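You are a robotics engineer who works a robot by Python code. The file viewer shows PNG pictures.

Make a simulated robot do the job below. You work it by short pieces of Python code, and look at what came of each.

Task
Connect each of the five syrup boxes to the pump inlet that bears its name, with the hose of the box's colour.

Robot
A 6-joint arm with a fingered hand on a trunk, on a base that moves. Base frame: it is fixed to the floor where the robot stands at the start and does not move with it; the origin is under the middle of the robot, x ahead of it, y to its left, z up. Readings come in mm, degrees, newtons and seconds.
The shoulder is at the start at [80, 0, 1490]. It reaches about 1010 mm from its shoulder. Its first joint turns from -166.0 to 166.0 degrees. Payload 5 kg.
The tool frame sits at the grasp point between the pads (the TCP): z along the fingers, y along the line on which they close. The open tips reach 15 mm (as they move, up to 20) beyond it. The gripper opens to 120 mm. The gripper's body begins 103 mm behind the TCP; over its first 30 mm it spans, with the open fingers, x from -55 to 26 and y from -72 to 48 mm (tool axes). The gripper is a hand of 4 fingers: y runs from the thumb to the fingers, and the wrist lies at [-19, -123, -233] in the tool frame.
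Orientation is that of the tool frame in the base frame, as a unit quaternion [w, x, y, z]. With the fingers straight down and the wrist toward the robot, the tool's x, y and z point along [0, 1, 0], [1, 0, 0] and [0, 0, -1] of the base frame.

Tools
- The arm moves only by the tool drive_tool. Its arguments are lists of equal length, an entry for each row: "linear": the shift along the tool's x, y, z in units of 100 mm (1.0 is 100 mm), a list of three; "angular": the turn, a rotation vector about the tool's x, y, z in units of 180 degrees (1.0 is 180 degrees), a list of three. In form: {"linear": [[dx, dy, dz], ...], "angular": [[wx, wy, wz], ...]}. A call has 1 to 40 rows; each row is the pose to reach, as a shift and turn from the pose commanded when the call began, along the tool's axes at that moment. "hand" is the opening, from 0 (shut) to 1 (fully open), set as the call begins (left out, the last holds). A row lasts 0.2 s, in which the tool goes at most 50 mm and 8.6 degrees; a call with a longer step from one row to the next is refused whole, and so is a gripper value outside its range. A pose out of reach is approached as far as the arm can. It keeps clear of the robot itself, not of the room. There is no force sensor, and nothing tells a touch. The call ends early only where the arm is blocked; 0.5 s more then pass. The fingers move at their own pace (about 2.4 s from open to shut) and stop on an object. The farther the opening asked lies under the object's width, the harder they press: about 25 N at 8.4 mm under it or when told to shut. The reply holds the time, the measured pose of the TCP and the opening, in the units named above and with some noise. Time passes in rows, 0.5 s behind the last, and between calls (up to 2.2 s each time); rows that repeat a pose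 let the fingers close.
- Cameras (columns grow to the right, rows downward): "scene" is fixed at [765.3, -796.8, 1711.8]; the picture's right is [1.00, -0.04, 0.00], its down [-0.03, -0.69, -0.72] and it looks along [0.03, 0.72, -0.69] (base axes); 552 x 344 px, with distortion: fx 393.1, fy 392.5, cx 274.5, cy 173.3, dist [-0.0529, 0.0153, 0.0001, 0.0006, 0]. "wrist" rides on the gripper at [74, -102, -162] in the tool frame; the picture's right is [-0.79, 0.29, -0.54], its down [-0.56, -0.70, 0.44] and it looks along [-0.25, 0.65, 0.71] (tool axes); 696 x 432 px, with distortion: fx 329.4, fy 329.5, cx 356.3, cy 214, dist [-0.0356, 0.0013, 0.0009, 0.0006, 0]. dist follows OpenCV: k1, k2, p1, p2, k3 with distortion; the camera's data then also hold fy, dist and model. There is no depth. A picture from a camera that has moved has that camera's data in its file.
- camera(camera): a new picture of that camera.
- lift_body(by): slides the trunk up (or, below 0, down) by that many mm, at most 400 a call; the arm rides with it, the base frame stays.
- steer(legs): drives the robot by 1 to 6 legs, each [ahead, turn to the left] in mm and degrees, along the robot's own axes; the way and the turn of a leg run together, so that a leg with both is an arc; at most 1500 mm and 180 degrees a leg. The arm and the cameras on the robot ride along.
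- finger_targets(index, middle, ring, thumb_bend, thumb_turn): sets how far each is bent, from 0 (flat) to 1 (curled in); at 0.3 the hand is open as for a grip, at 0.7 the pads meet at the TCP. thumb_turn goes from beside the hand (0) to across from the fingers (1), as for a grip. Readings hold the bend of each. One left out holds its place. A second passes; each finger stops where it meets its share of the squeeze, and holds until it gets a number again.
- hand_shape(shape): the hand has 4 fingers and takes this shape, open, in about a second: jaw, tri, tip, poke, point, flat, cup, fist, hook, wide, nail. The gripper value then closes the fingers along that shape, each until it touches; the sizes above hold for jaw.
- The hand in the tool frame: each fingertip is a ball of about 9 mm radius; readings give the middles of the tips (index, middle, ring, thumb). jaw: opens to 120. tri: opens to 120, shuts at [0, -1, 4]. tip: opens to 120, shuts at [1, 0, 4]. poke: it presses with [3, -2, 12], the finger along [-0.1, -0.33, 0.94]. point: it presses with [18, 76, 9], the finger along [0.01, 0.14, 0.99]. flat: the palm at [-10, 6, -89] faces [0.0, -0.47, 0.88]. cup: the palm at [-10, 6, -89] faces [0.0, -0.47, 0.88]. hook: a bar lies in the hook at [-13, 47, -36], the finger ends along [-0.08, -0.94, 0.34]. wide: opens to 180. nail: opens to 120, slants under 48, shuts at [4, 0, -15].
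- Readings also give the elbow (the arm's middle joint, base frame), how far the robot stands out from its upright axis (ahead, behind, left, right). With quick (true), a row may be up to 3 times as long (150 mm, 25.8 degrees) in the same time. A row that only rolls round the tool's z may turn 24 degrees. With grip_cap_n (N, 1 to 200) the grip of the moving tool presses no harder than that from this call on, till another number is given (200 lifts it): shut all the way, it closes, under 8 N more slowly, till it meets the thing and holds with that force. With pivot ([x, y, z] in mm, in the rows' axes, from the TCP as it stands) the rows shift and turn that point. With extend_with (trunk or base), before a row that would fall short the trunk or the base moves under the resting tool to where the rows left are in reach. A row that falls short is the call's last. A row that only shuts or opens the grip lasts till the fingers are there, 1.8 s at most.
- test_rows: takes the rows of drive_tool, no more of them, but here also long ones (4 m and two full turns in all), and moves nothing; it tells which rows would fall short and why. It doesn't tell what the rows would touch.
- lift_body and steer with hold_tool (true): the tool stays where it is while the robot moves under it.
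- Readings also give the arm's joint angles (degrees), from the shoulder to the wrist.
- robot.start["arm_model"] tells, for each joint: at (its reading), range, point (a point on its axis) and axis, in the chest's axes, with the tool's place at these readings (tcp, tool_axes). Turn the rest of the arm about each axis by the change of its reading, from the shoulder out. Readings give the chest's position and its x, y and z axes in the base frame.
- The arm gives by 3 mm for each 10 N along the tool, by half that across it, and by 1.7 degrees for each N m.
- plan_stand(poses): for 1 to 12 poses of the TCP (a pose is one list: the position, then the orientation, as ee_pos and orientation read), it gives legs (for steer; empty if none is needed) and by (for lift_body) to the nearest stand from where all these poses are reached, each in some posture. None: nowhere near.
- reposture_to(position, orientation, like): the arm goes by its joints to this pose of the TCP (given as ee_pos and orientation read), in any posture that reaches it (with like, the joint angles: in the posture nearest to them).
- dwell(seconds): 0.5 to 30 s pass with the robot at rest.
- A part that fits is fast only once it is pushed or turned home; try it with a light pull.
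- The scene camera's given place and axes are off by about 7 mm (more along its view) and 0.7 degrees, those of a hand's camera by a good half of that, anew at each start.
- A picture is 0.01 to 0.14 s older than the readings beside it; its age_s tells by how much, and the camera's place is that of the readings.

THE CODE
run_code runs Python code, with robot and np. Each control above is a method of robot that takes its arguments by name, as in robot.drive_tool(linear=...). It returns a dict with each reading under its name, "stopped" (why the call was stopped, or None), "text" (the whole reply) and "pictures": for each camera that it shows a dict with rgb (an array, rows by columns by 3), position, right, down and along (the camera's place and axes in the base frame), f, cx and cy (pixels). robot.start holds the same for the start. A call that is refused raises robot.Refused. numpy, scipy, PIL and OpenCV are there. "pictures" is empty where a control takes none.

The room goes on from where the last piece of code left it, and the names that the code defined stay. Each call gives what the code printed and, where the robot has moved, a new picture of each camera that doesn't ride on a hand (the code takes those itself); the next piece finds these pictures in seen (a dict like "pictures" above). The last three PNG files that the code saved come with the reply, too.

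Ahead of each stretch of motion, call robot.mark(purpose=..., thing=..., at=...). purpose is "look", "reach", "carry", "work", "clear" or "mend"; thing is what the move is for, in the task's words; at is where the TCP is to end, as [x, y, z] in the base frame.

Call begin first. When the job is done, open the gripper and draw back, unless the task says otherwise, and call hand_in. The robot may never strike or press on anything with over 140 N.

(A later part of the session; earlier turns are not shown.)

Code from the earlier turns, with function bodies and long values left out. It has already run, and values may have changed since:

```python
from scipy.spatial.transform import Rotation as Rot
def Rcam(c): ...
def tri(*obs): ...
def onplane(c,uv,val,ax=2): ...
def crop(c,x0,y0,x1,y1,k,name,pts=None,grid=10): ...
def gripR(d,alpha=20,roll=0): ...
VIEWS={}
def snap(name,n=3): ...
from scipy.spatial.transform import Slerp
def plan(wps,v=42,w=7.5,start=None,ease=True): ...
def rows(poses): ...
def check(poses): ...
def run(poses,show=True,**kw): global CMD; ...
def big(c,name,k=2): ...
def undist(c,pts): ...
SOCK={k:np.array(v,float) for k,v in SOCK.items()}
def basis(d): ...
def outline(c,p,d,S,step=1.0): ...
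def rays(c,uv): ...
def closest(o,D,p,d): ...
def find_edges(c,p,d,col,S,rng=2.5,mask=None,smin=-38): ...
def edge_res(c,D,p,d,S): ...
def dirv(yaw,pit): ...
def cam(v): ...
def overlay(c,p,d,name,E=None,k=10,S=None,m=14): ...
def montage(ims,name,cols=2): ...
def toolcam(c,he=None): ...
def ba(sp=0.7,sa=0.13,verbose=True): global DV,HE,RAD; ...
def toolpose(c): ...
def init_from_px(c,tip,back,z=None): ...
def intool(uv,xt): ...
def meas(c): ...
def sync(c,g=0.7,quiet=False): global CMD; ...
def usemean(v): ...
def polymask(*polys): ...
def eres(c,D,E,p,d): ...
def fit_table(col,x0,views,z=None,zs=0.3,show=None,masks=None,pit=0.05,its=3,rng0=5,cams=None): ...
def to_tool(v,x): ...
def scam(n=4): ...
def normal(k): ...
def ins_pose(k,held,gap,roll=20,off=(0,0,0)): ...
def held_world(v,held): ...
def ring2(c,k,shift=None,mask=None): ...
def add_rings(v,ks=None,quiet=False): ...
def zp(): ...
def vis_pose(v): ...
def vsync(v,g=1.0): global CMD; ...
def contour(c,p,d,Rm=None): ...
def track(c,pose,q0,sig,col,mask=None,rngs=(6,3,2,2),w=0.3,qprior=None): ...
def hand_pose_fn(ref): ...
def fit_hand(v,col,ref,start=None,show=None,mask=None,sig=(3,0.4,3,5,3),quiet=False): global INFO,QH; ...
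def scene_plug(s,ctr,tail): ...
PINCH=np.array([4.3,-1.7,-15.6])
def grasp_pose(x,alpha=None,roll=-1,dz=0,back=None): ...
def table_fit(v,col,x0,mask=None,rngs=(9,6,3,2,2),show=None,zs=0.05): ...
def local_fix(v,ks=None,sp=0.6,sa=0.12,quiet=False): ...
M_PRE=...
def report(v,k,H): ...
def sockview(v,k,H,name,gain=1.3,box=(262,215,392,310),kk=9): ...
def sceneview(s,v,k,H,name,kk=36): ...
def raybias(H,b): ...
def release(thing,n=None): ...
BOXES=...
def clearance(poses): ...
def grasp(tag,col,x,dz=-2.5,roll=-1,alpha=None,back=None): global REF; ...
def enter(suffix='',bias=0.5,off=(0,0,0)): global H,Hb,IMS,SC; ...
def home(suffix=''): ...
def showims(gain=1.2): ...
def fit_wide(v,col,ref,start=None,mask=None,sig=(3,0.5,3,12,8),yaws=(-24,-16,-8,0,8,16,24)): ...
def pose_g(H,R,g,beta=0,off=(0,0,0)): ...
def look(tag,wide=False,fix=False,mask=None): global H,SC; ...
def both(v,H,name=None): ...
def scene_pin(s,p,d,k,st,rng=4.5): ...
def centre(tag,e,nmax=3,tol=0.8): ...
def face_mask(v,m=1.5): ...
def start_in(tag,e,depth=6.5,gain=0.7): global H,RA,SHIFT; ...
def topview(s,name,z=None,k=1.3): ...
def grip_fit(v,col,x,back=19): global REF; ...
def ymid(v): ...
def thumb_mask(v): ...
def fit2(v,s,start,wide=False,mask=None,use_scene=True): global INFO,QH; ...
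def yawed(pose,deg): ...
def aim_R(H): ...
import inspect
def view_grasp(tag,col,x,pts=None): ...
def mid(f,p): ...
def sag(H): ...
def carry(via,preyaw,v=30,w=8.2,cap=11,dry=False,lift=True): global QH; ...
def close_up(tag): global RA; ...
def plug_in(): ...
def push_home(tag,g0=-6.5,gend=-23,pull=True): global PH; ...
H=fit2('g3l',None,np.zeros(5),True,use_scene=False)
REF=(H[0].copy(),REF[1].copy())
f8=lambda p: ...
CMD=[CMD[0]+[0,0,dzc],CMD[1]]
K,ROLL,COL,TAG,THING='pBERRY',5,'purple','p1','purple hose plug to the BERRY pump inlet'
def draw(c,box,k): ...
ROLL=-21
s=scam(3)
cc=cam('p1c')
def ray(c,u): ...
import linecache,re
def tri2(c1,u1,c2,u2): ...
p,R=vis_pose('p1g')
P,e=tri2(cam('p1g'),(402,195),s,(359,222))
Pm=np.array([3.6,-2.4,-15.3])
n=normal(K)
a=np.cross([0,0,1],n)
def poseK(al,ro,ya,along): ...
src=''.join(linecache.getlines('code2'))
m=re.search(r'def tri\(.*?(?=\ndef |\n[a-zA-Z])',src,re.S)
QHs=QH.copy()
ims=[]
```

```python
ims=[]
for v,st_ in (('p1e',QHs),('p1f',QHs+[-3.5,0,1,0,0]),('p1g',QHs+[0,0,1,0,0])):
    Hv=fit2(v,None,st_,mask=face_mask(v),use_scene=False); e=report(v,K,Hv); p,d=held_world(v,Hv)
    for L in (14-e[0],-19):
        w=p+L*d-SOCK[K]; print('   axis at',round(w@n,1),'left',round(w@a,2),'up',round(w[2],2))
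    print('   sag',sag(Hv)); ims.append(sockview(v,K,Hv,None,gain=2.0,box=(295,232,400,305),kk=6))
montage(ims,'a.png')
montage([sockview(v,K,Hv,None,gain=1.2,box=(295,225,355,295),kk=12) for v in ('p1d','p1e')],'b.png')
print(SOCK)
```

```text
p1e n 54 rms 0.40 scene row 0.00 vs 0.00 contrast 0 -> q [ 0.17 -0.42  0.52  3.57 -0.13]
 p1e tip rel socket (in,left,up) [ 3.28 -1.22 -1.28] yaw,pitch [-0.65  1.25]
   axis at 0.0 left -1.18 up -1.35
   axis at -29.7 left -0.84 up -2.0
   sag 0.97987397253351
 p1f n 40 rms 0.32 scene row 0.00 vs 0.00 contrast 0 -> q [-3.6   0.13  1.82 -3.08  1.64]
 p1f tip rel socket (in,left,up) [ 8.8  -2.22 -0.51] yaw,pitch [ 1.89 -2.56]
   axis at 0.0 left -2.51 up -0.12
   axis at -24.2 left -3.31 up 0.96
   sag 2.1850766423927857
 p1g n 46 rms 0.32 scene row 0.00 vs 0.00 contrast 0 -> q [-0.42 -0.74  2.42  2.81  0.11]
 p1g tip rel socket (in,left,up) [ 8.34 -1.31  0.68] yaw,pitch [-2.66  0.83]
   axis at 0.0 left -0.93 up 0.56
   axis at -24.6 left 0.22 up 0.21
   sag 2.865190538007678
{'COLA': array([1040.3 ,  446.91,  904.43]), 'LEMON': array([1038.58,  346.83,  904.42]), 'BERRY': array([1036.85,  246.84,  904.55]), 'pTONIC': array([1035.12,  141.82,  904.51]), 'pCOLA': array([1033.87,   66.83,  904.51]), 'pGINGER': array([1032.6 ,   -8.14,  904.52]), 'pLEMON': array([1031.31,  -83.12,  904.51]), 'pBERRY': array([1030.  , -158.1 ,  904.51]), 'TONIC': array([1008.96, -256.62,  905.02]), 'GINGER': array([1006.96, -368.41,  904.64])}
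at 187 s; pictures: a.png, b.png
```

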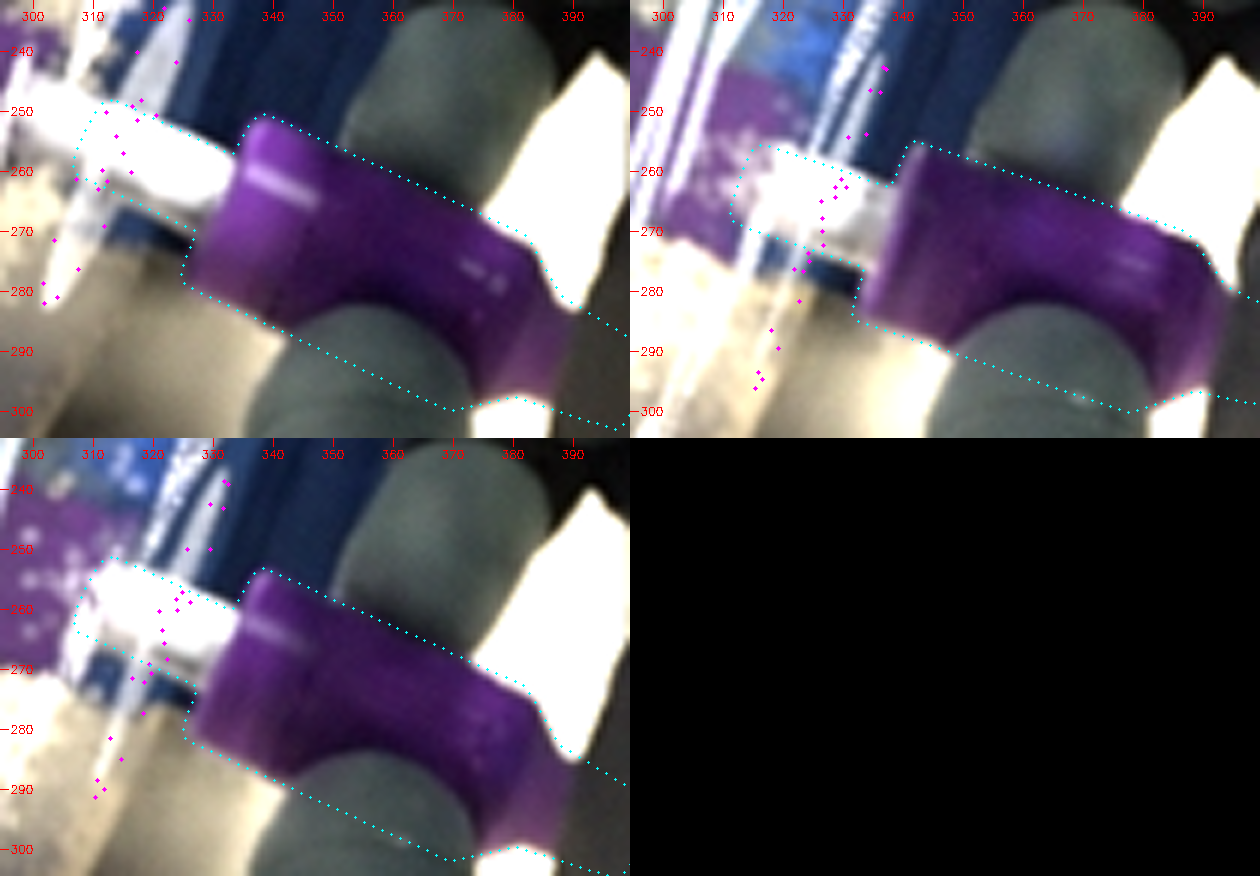

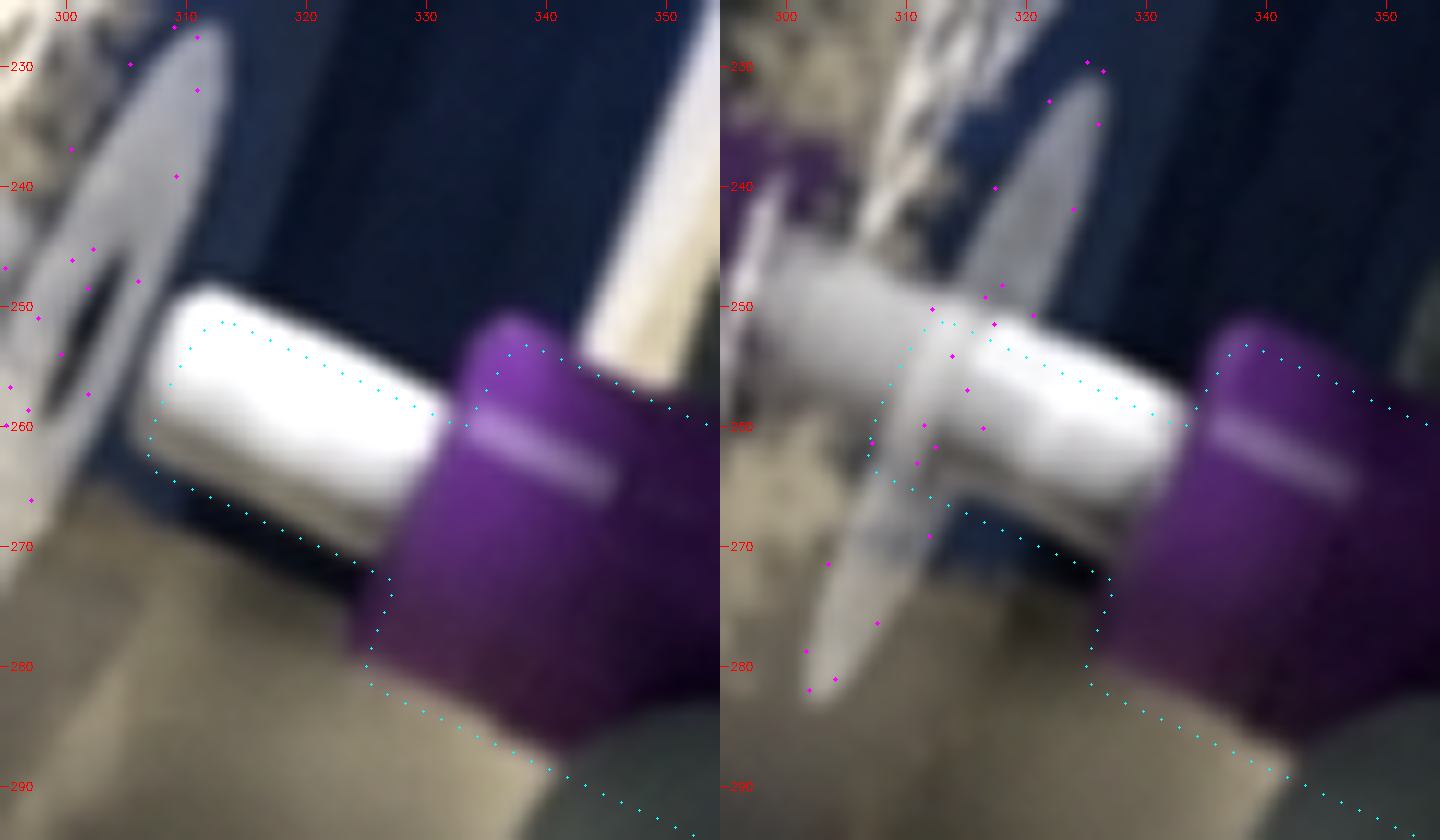

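```python
H=Hv; Pm=H[0]-((H[0]-PINCH)@H[1])*H[1]; p0,R0=CMD; W0=p0+R0@Pm; print('cmd pinch rel',W0-SOCK[K],Pm)
lat0=(W0-SOCK[K])-((W0-SOCK[K])@n)*n; print(lat0)
def PP(along,al,ya,dl=0,dz=0):
    R=Rot.from_euler('z',ya,degrees=True).as_matrix()@gripR(n,al,ROLL); return SOCK[K]+along*n+lat0+dl*a+[0,0,dz]-R@Pm,R
print(np.degrees(Rot.from_matrix(PP(-26,21,0)[1]@R0.T).as_rotvec()))
robot.mark(purpose='mend',thing=THING,at=PP(-15,30,-6)[0].round().tolist())
ps1=[PP(-25.5,26,0,-.3,-.3),PP(-25,32,0,-.5,-.5),PP(-24.5,30,0,-.5,-.5)]
ps2=[PP(-22,30,-1.5,-.5,-.5),PP(-19,30,-3.5,-.3,-.5),PP(-16,30,-5.5,0,-.5),PP(-13.5,30,-6.5,.3,-.5),PP(-11.5,30,-7,.5,-.5)]
check(ps1+ps2); clearance(ps2[:4])
r=run(ps1,grip_cap_n=6)
r=run(ps2,grip_cap_n=30); print(r['chest axes'][2]); snap('p1h',1); usemean('p1h')
Hv=fit2('p1h',None,QH+[-3,0,0,0,0],mask=face_mask('p1h'),use_scene=False); e=report('p1h',K,Hv)
sockview('p1h',K,Hv,'a.png',gain=1.8,box=(285,225,400,315),kk=8);
```

```text
cmd pinch rel [-24.69   0.92  -0.01] [  3.33  -2.83 -12.89]
[ 0.01  0.53 -0.01]
[-0.01 -0.32 -1.02]
8 rows; q min [ 47.  14.  73. -60. -63.  93.] max [ 50.  19.  81. -54. -54. 104.] end [ 47.  19.  73. -60. -63. 104.]
 clearance (np.float64(0.7), 'row', 3, 'pt', (3, -45, -26), 'box', 2)
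t 187.6 stopped None ee [1008.8 -166.   891.6] err [-0.15 -1.02 -1.43] [-0.2   0.09 -0.16] w 10.6 tips [4.7, 13.2, -13.6] [1.8, -18.1, -17.0] q [50.0, 14.8, 0.0, 79.7, -55.2, -56.1, 95.9] chest z 1421.1
t 188.9 stopped None ee [1013.6 -167.5  893.1] err [-7.45 -2.95  0.07] [-0.15 -0.1  -0.33] w 9.7 tips [8.6, 11.7, -14.4] [-1.5, -16.5, -17.4] q [47.5, 18.9, 0.0, 73.6, -59.8, -63.1, 104.1] chest z 1423.4
[-0.0018, 0.0, 1.0]
 p1h n 40 rms 0.31 scene row 0.00 vs 0.00 contrast 0 -> q [-3.82 -0.53  2.38 -7.66  2.59]
 p1h tip rel socket (in,left,up) [ 8.48 -1.61  1.59] yaw,pitch [1.07 3.71]
at 189 s; pictures: scene, a.png
```

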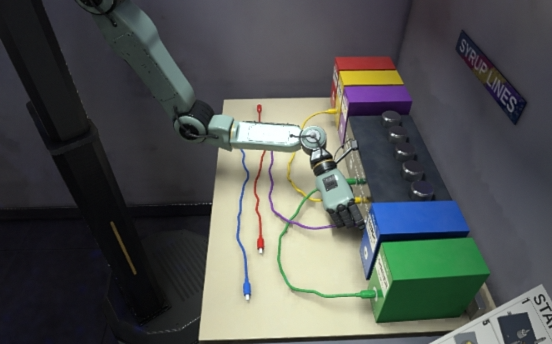

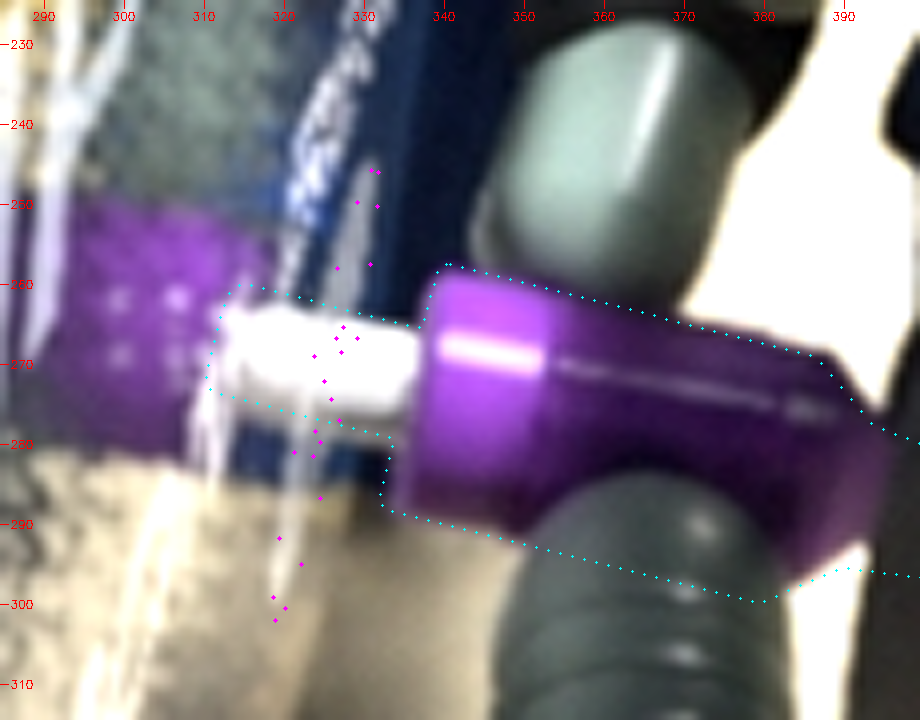

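```python
ps=[PP(-13.5,30,-6,2.2,0.3),PP(-13.5,30,-5,4.0,1.0),PP(-13.5,30,-5,4.5,2.2),PP(-13,30,-5,3.0,2.0)]
r=run(ps,grip_cap_n=22); print(r['chest axes'][2]); snap('p1i',1); usemean('p1i')
Hv=fit2('p1i',None,QH,mask=face_mask('p1i'),use_scene=False); e=report('p1i',K,Hv)
sockview('p1i',K,Hv,'a.png',gain=1.8,box=(285,225,400,315),kk=8);
```

```text
t 190.0 stopped None ee [1015.6 -163.8  894.1] err [-4.25 -1.86 -1.43] [-0.36  0.14 -0.03] w 9.2 tips [5.3, 13.4, -14.2] [-1.5, -16.5, -17.4] q [47.8, 18.1, 0.0, 75.0, -59.0, -61.4, 101.8] chest z 1423.2
[-0.0009, 0.0001, 1.0]
 p1i n 36 rms 0.38 scene row 0.00 vs 0.00 contrast 0 -> q [-4.84 -0.08  3.9  -5.87  2.12]
 p1i tip rel socket (in,left,up) [10.37  1.07  2.02] yaw,pitch [1.92 4.47]
at 190 s; pictures: scene, a.png
```

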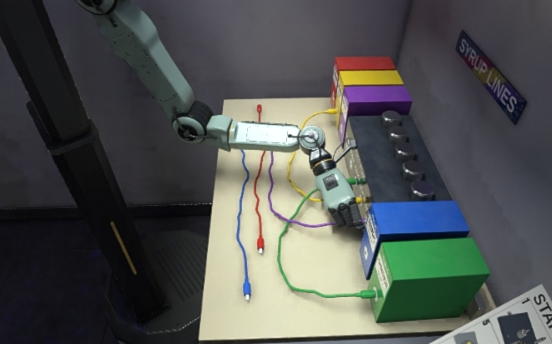

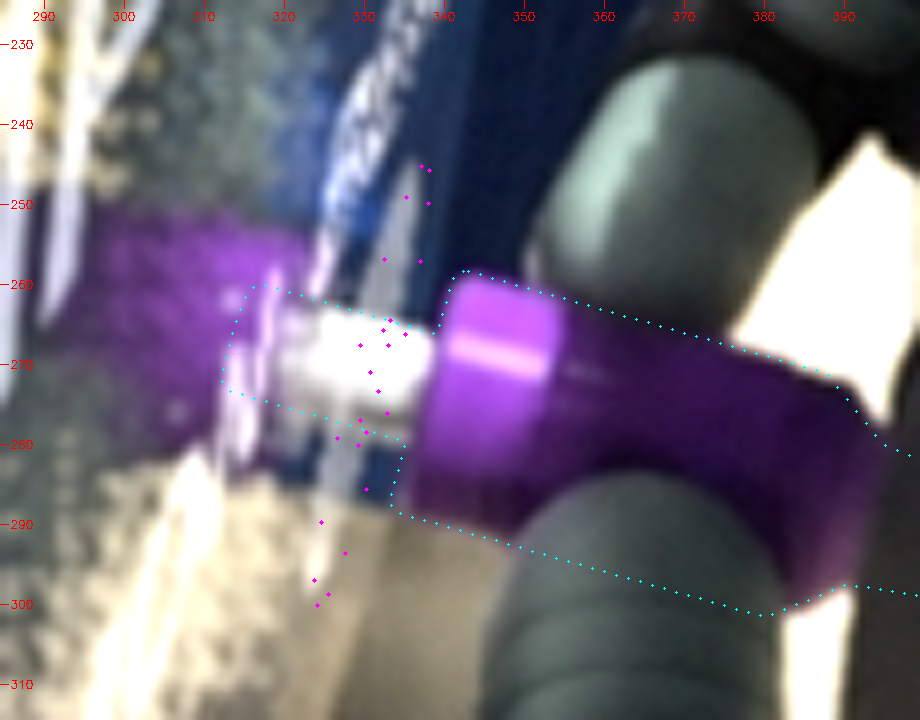

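```python
ps=[PP(-11.5,30,-4.5,3.2,1.2),PP(-9.8,30,-4.5,3.8,1.8),PP(-8.3,30,-4.5,3.2,1.2)]
r=run(ps,grip_cap_n=27); print(r['chest axes'][2]); snap('p1j',1); usemean('p1j')
Hv=fit2('p1j',None,QH,mask=face_mask('p1j'),use_scene=False); e=report('p1j',K,Hv)
sockview('p1j',K,Hv,'a.png',gain=1.8,box=(285,225,400,315),kk=8);
```

```text
t 191.0 stopped None ee [1017.2 -164.9  894.1] err [-7.42 -3.12 -0.63] [-0.27 -0.11 -0.46] w 8.7 tips [7.0, 12.9, -13.8] [-1.5, -16.5, -17.4] q [47.7, 18.4, 0.0, 74.5, -58.9, -61.1, 102.1] chest z 1421.9
[-0.0017, -0.0004, 1.0]
 p1j n 25 rms 0.59 scene row 0.00 vs 0.00 contrast 0 -> q [-4.84  0.17  3.51 -5.28  2.04]
 p1j tip rel socket (in,left,up) [12.64  0.63  2.3 ] yaw,pitch [1.48 4.96]
at 191 s; pictures: scene, a.png
```

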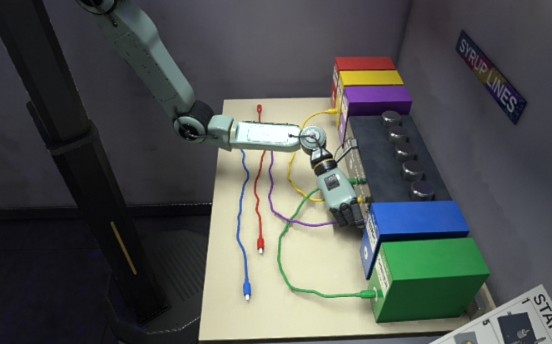

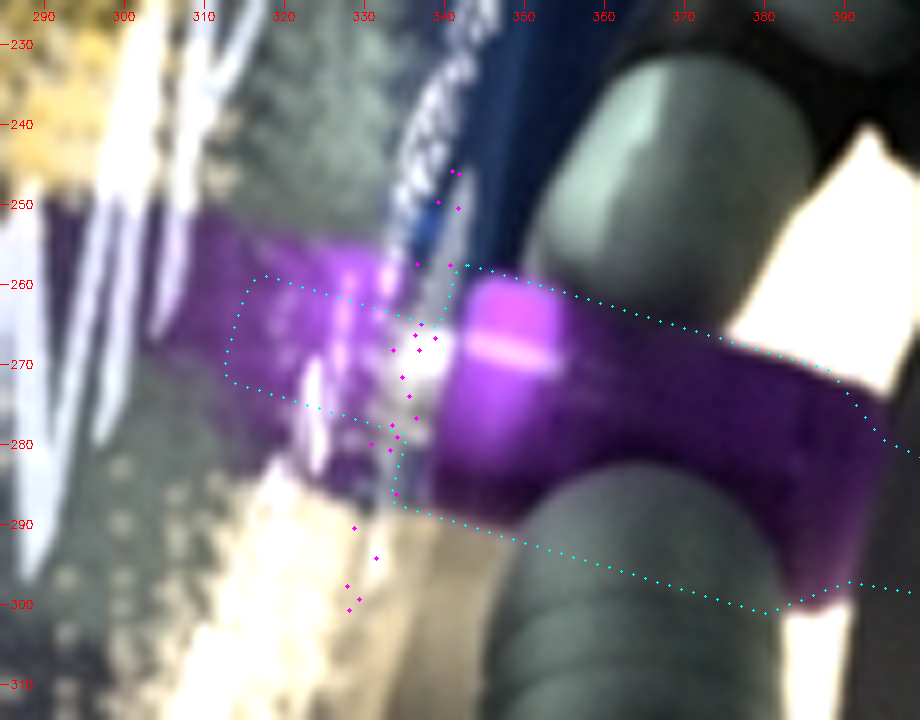

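```python
ps=[PP(-9.0,27.5,-4,5.0,2.4),PP(-8.8,26,-3.5,5.5,3.2),PP(-8.5,26,-3.5,4.2,2.0)]
r=run(ps,grip_cap_n=21); print(r['chest axes'][2]); snap('p1k',1); usemean('p1k')
Hv=fit2('p1k',None,QH,mask=face_mask('p1k'),use_scene=False); e=report('p1k',K,Hv)
sockview('p1k',K,Hv,'a.png',gain=1.8,box=(285,225,400,315),kk=8);
```

```text
t 192.0 stopped None ee [1020.1 -162.8  895. ] err [-3.56 -2.06 -0.33] [-0.35 -0.23 -0.06] w 8.8 tips [5.9, 12.9, -13.6] [0.4, -15.4, -18.3] q [47.4, 19.9, 0.0, 73.8, -57.8, -63.8, 98.3] chest z 1423.4
[-0.0008, -0.0003, 1.0]
 p1k n 22 rms 0.54 scene row 0.00 vs 0.00 contrast 0 -> q [-4.84  0.48  4.27 -5.82  2.16]
 p1k tip rel socket (in,left,up) [14.41  2.38  1.23] yaw,pitch [1.79 1.1 ]
at 192 s; pictures: scene, a.png
```

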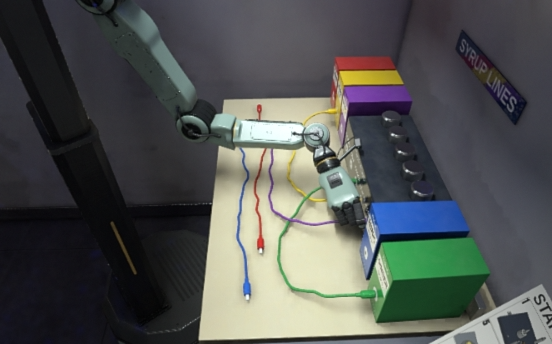

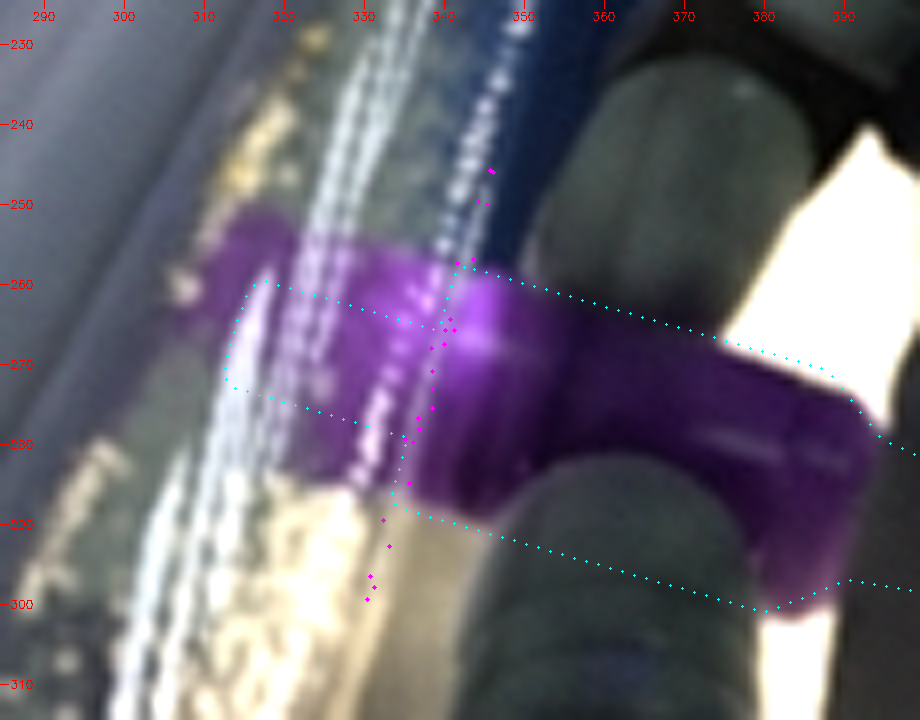

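```python
robot.mark(purpose='work',thing=THING,at=PP(-21,26,-2,2,1)[0].round().tolist())
r=run([PP(-13,26,-3,3,1.6),PP(-17.5,26,-2.5,2.5,1.3),PP(-22,26,-2,2,1)],grip_cap_n=5); print(r['chest axes'][2]); snap('p1m',1); usemean('p1m')
sockview('p1m',K,REF,'a.png',gain=1.8,box=(285,225,400,315),kk=8);
```

```text
t 193.2 stopped None ee [1012.4 -162.9  894.3] err [ 2.07 -0.23 -0.03] [-0.47 -0.04  0.05] w 9.4 tips [5.0, 13.4, -13.0] [5.0, -16.6, -17.0] q [48.2, 18.0, 0.0, 76.7, -56.6, -62.4, 95.8] chest z 1423.6
[0.0006, 0.0001, 1.0]
at 193 s; pictures: scene, a.png
```

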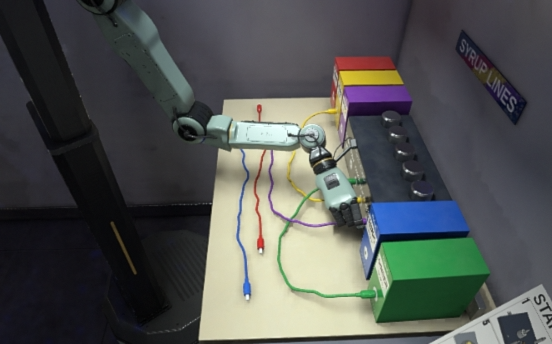

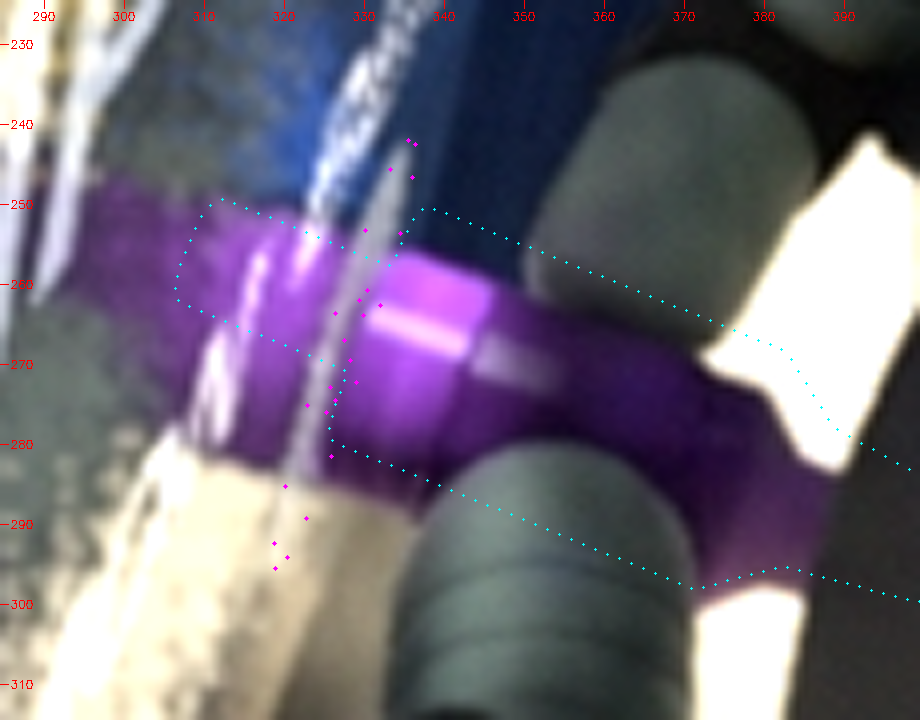

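```python
p0,R0=CMD; robot.mark(purpose='clear',thing='purple hose plug',at=(p0+[-28,12,42]).round().tolist())
r=run([(p0+[1,0,0],R0),(p0+[0,1,0],R0),(p0+[-2,2,2],R0),(p0+[-9,5,14],R0),(p0+[-28,12,42],R0)],hand=0.25,grip_cap_n=25)
s=scam(4); topview(s,'b.png'); crop(s,225,95,325,175,10,'a.png')
```

```text
t 195.8 stopped None ee [ 980.9 -151.9  936.3] err [-1.43 -1.23 -0.03] [-0.32  0.03 -0.16] w 30.7 tips [3.5, 24.9, -13.1] [2.1, -25.3, -17.4] q [47.6, 13.4, 0.0, 90.1, -53.4, -68.1, 88.1] chest z 1423.6
at 196 s; pictures: scene, b.png, a.png
```

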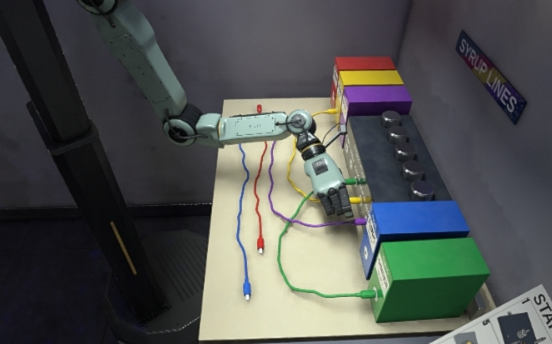

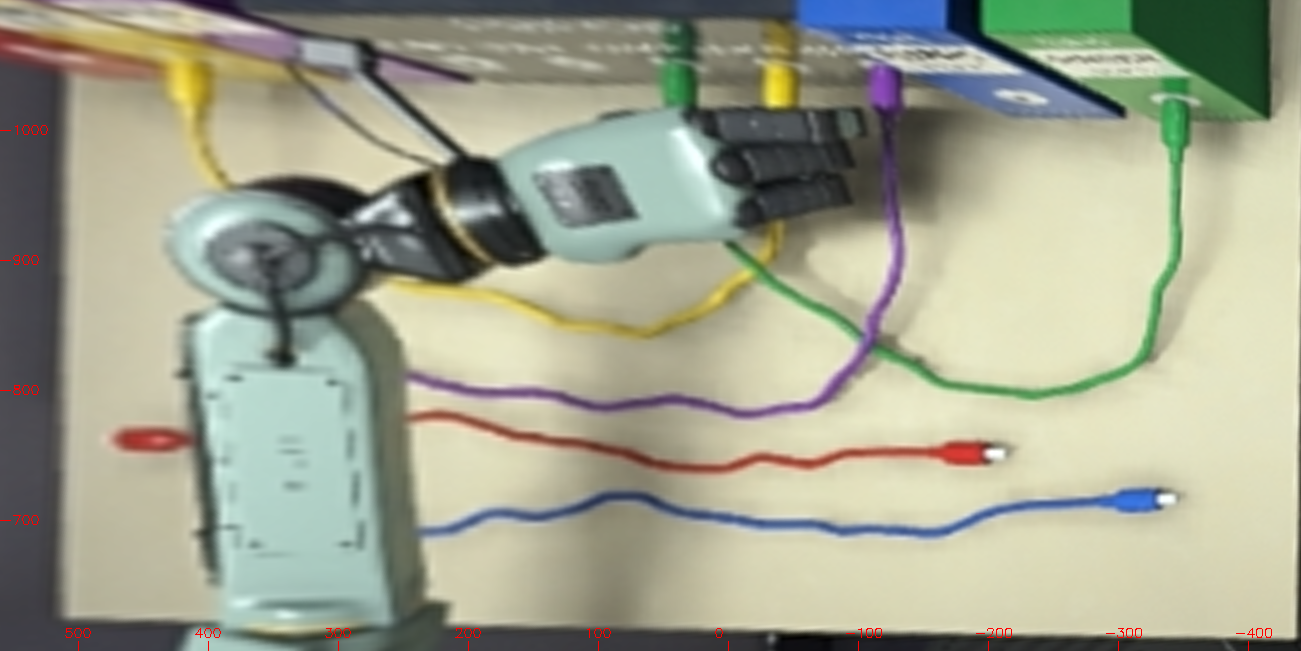

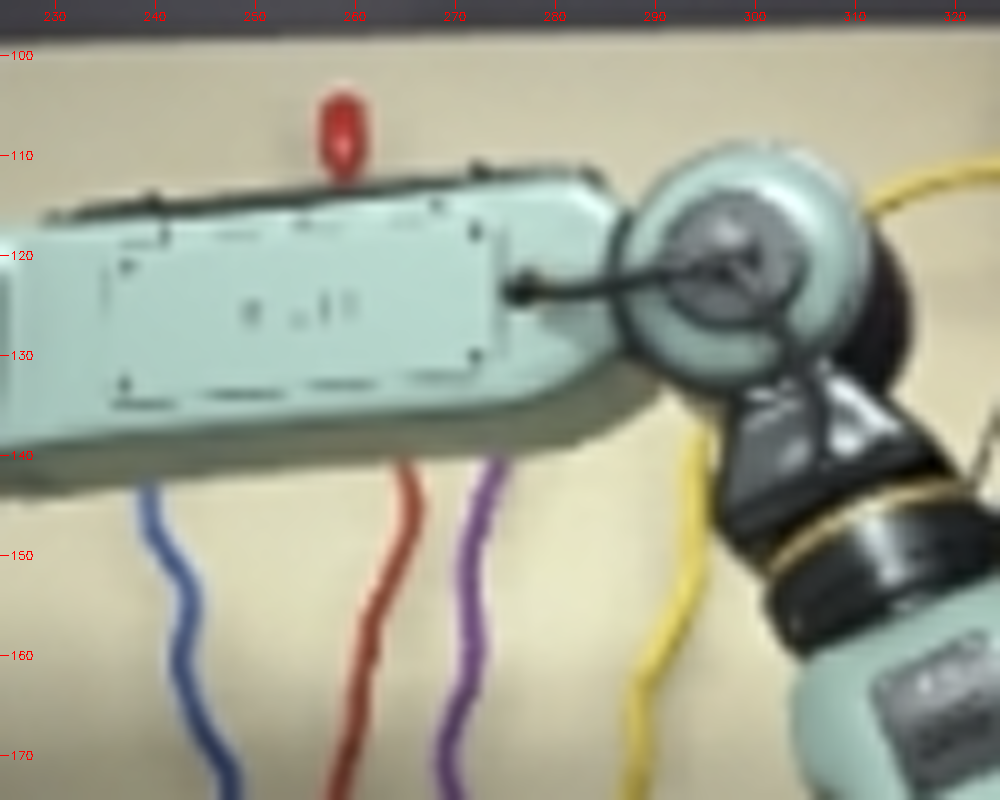

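```python
s0=VIEWS['p1c']['scene']; crop(s0,255,110,305,170,12,'a.png',grid=5)
for u in ((274,141),(272,150)): print(onplane(s,u,854))
print(onplane(s0,(281,128),865))
x=np.array([826,318,zp(),80,0.])
gp,gR=grasp_pose(x,alpha=21,roll=-1); p0,R0=CMD; sl=Slerp([0,1],Rot.from_matrix([R0,gR]))
ps=plan([(np.array([925,-80,975.]),sl(.2).as_matrix()),(np.array([845,200,945.]),sl(.78).as_matrix()),(gp+[0,0,45],gR)],v=46,w=8.3)
q=check(ps); clearance(ps); print(robot.test_rows(**rows(ps+[(gp+[0,0,-3],gR)]))['text'][:300]); check([(gp,gR)])
```

```text
[809.92 246.45 854.  ]
[800.84 199.02 854.  ]
[837.57 304.51 865.  ]
13 rows; q min [ 19. -14.  98. -49. -73.  32.] max [ 48.  10. 132.   0. -67.  81.] end [ 19. -13. 123.   0. -67.  32.]
 clearance (np.float64(49.7), 'row', 12, 'pt', (3, -45, -26), 'box', 6)
every row is in reach
fingertips at the last pose, as now bent (base frame): [[848.0, 292.0, 852.0], [813.0, 270.0, 886.0], [806.0, 247.0, 887.0], [799.0, 300.0, 854.0]]
1 rows; q min [ 19. -14. 116.   0. -59.  32.] max [ 19. -14. 116.   0. -59.  32.] end [ 19. -14. 116.   0. -59.  32.]
at 196 s; pictures: scene, a.png
```

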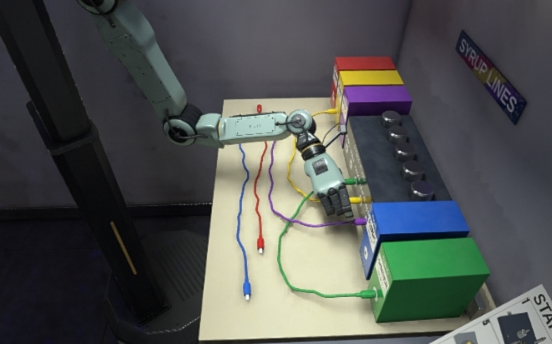

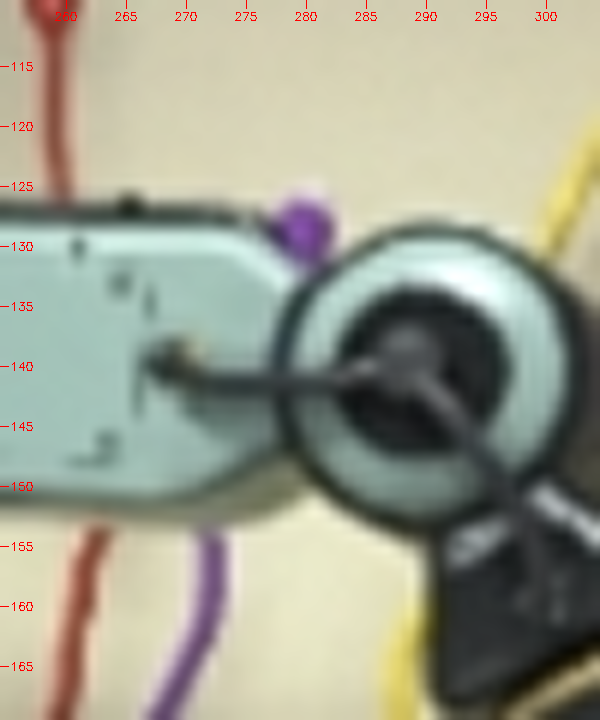

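```python
x=np.array([829,300,zp(),75,0.])
gp,gR=grasp_pose(x,alpha=21,roll=-1); sl=Slerp([0,1],Rot.from_matrix([R0,gR]))
ps=plan([(np.array([925,-80,975.]),sl(.2).as_matrix()),(np.array([845,190,940.]),sl(.78).as_matrix()),(gp+[0,0,42],gR)],v=46,w=8.3)
q=check(ps); clearance(ps)
robot.mark(purpose='reach',thing='purple hose plug',at=gp.round().tolist())
r=run(ps,hand=0.255,grip_cap_n=25)
c=snap('p2a',2); local_fix('p2a'); big(c,'b.png')
def find_plug(v,col,x0,mask=None,R=18,dy=14):
    best=[]; x0=np.array(x0,float); x0[2]=zp(); d=dirv(x0[3],0); a=np.cross([0,0,1],d); c=cam(v)
    for s1 in np.arange(-R,R+1,9):
        for s2 in np.arange(-R,R+1,6):
            xs=x0+np.r_[s1*d+s2*a,0,0]; pose=lambda q:(xs[:3]+q[:3],dirv(xs[3]+q[3],0))
            try: q,info=track(c,pose,np.zeros(4),(20,20,.05,dy),col,mask,(7,4,2))
            except Exception: continue
            best.append(((info['n']+info['npin'])/(0.5+info['rms']),np.r_[xs[:3]+q[:3],xs[3]+q[3],0]))
    best.sort(key=lambda t:-t[0]); return table_fit(v,col,best[0][1],mask,rngs=(3,2,2),show='a.png')
x=find_plug('p2a','purple',x,M_PRE)
```

```text
12 rows; q min [ 20. -14.  98. -49. -73.  36.] max [ 48.  10. 131.  -3. -66.  81.] end [ 20. -14. 123.  -3. -66.  36.]
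 clearance (np.float64(46.7), 'row', 11, 'pt', (3, -45, -26), 'box', 6)
t 198.6 stopped None ee [824.4 280.7 883.1] err [-2.   -1.96 -2.09] [-0.32  0.01  0.01] w 30.7 tips [3.5, 24.9, -13.1] [2.1, -25.3, -17.4] q [20.3, -14.5, 0.0, 123.2, -3.2, -66.1, 35.9] chest z 1422.2
 rings p2a COLA[-0.8 -0.6]/0.05 (LEMON no 0.13 35) BERRY[-0.8 -0.5]/0.05 (pTONIC no 0.05 31)
 DV [ 0.36  0.29 -0.16 -0.04  0.07  0.01]
p2a purple [833.36 315.68 859.26  70.28   0.  ] moved [ 0.  0.  0. -0.] n 102 31 rms 0.24
at 199 s; pictures: scene, b.png, a.png
```

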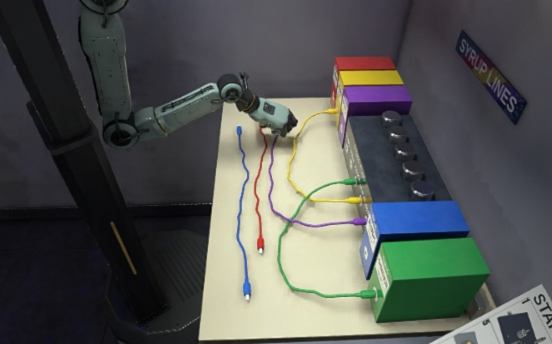

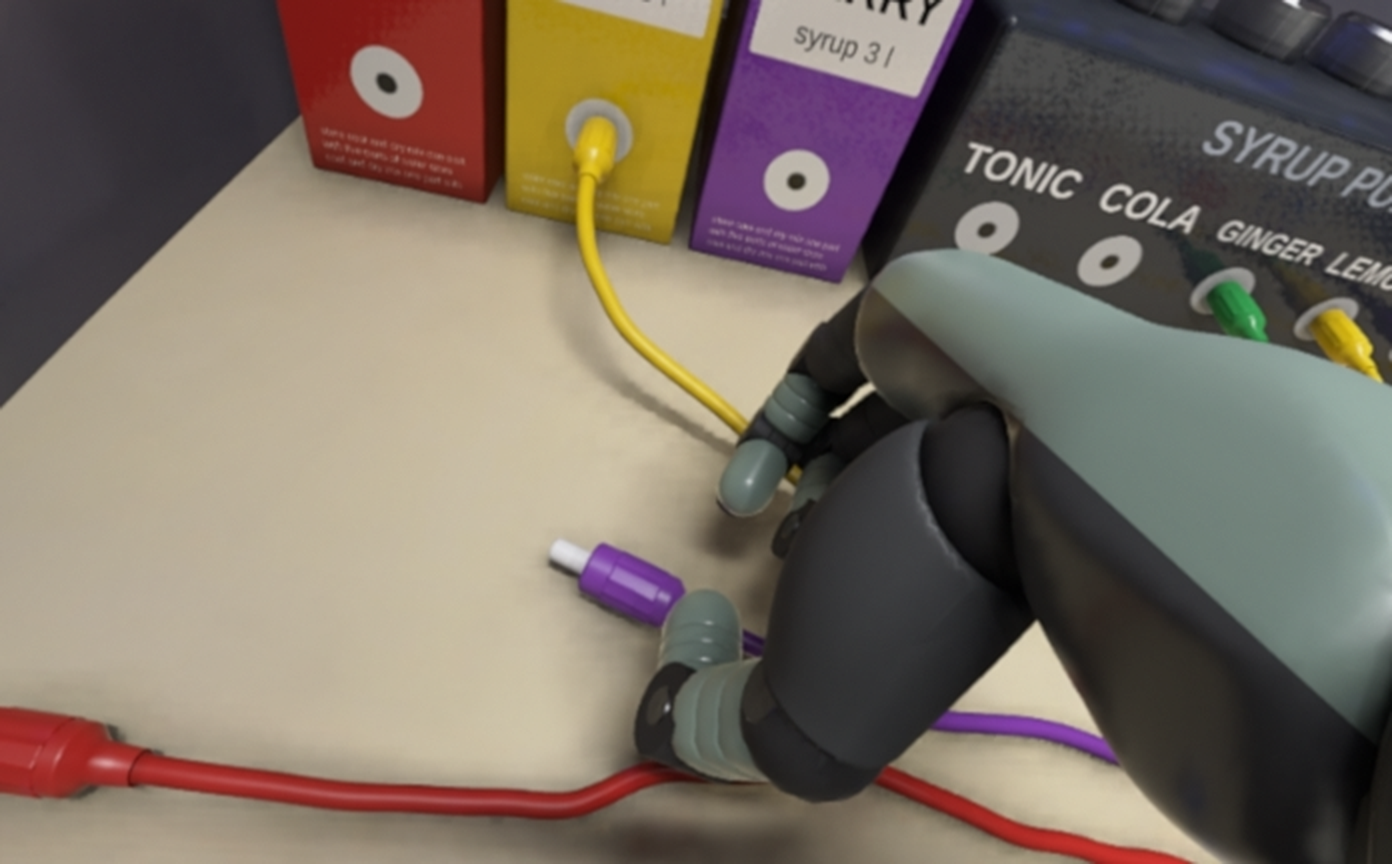

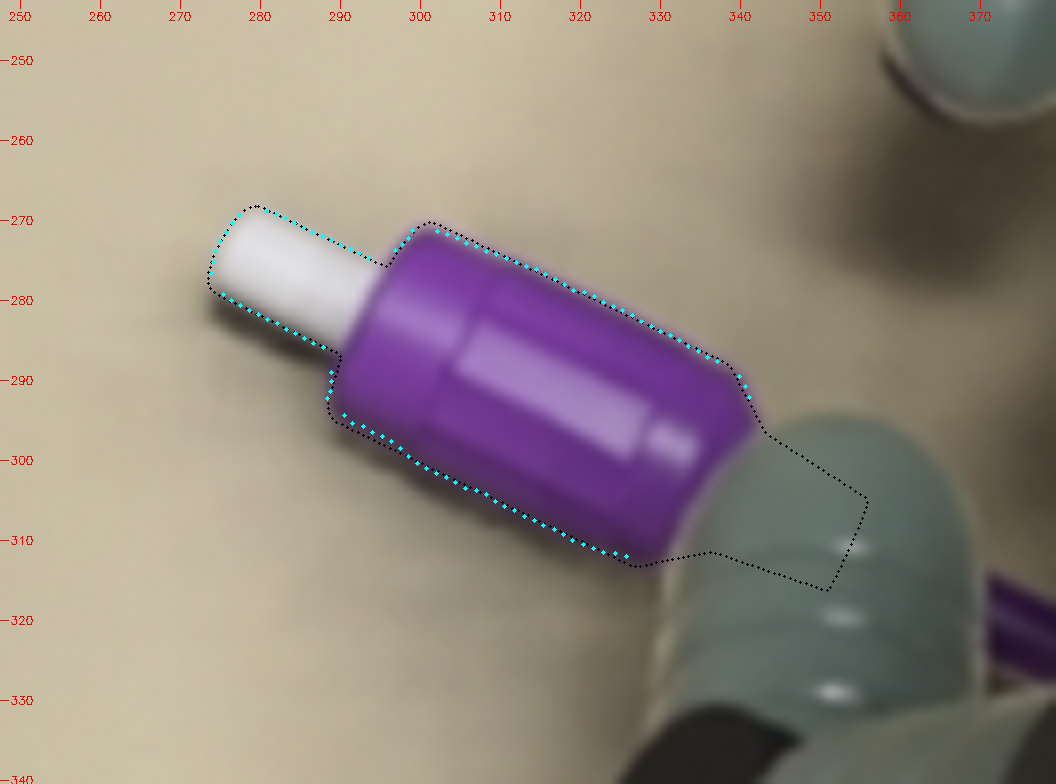

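```python
def seat_grasp(tag,col,x,dz=5.0,alpha=21,back=18,roll=-1.5):
    vsync(tag+'a',0.7); gp,gR=grasp_pose(x,alpha=alpha,roll=roll,dz=dz,back=back)
    ps=plan([(gp+[0,0,13],gR),(gp,gR)],v=16); check(ps); run(ps,hand=0.235)
    run([tuple(CMD)],hand=0.0,grip_cap_n=9)
    x2=view_grasp(tag+'b',col,x); print('sag',sag(REF)); return x2
x2=seat_grasp('p2','purple',x)
K,ROLL,COL,TAG,THING='BERRY',12,'purple','p2','purple hose plug to the BERRY box'
for ro in (5,12,20): clearance([ins_pose(K,REF,g,ro) for g in (25,5,-14,-19)]); check([ins_pose(K,REF,g,ro) for g in (25,-19)])
```

```text
vsync [-2.28 -2.19 -2.38] [-0.35 -0.03 -0.09]
4 rows; q min [ 14. -14. 117. -12. -66.  40.] max [ 18. -14. 122.  -6. -61.  49.] end [ 14. -14. 117. -12. -61.  49.]
t 199.9 stopped None ee [830.2 299.8 846.8] err [ 0.38  0.3  -1.41] [-0.11  0.27  0.02] w 28.0 tips [4.2, 22.9, -13.8] [2.3, -23.3, -17.2] q [14.2, -13.8, 0.0, 116.4, -11.6, -61.1, 48.2] chest z 1422.2
t 201.4 stopped None ee [830.1 299.8 846.7] err [ 0.28  0.3  -1.51] [-0.11  0.27  0.02] w 11.8 tips [5.0, 13.6, -14.7] [3.0, -18.2, -16.7] q [14.2, -13.8, 0.0, 116.4, -11.7, -61.1, 48.2] chest z 1422.2
 rings p2b LEMON[-0.5  0.4]/0.10 BERRY[-0.1  0.2]/0.05 pTONIC[0.9 0.4]/0.08 pCOLA[1.1 0.1]/0.05 pGINGER[ 1.1 -0.1]/0.08
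 DV [ 0.28 -0.88  1.43  0.03 -0.06  0.08]
p2b purple [833.96 316.06 859.26  71.37   0.  ] moved [-0.    0.   -0.    0.01] n 79 31 rms 0.37
REF (array([19.85, -2.66, -6.44]), array([ 0.93, -0.02,  0.36])) pinch [  2.1  -2.3 -13.2]
[843.53 294.75 862.07] along -17.1 lat 15.9 h 11.9
[812.71 303.06 862.48] along -19.1 lat -16.0 h 12.3
sag 3.0235771083152265
 clearance (np.float64(1.4), 'row', 3, 'pt', (3, -45, -26), 'box', 4)
2 rows; q min [  11.   20.   77.  -38. -102.  114.] max [ 13.  26.  86. -37. -98. 114.] end [ 13.  26.  77. -37. -98. 114.]
 clearance (np.float64(1.4), 'row', 3, 'pt', (3, -45, -26), 'box', 4)
2 rows; q min [  14.   19.   81.  -31. -101.  113.] max [ 15.  25.  90. -31. -97. 114.] end [ 15.  25.  81. -31. -97. 114.]
 clearance (np.float64(1.5), 'row', 3, 'pt', (3, -45, -26), 'box', 4)
2 rows; q min [  17.   18.   84.  -23. -100.  113.] max [ 18.  24.  93. -23. -97. 113.] end [ 18.  24.  84. -23. -97. 113.]
at 201 s; pictures: scene, b.png, a.png
```

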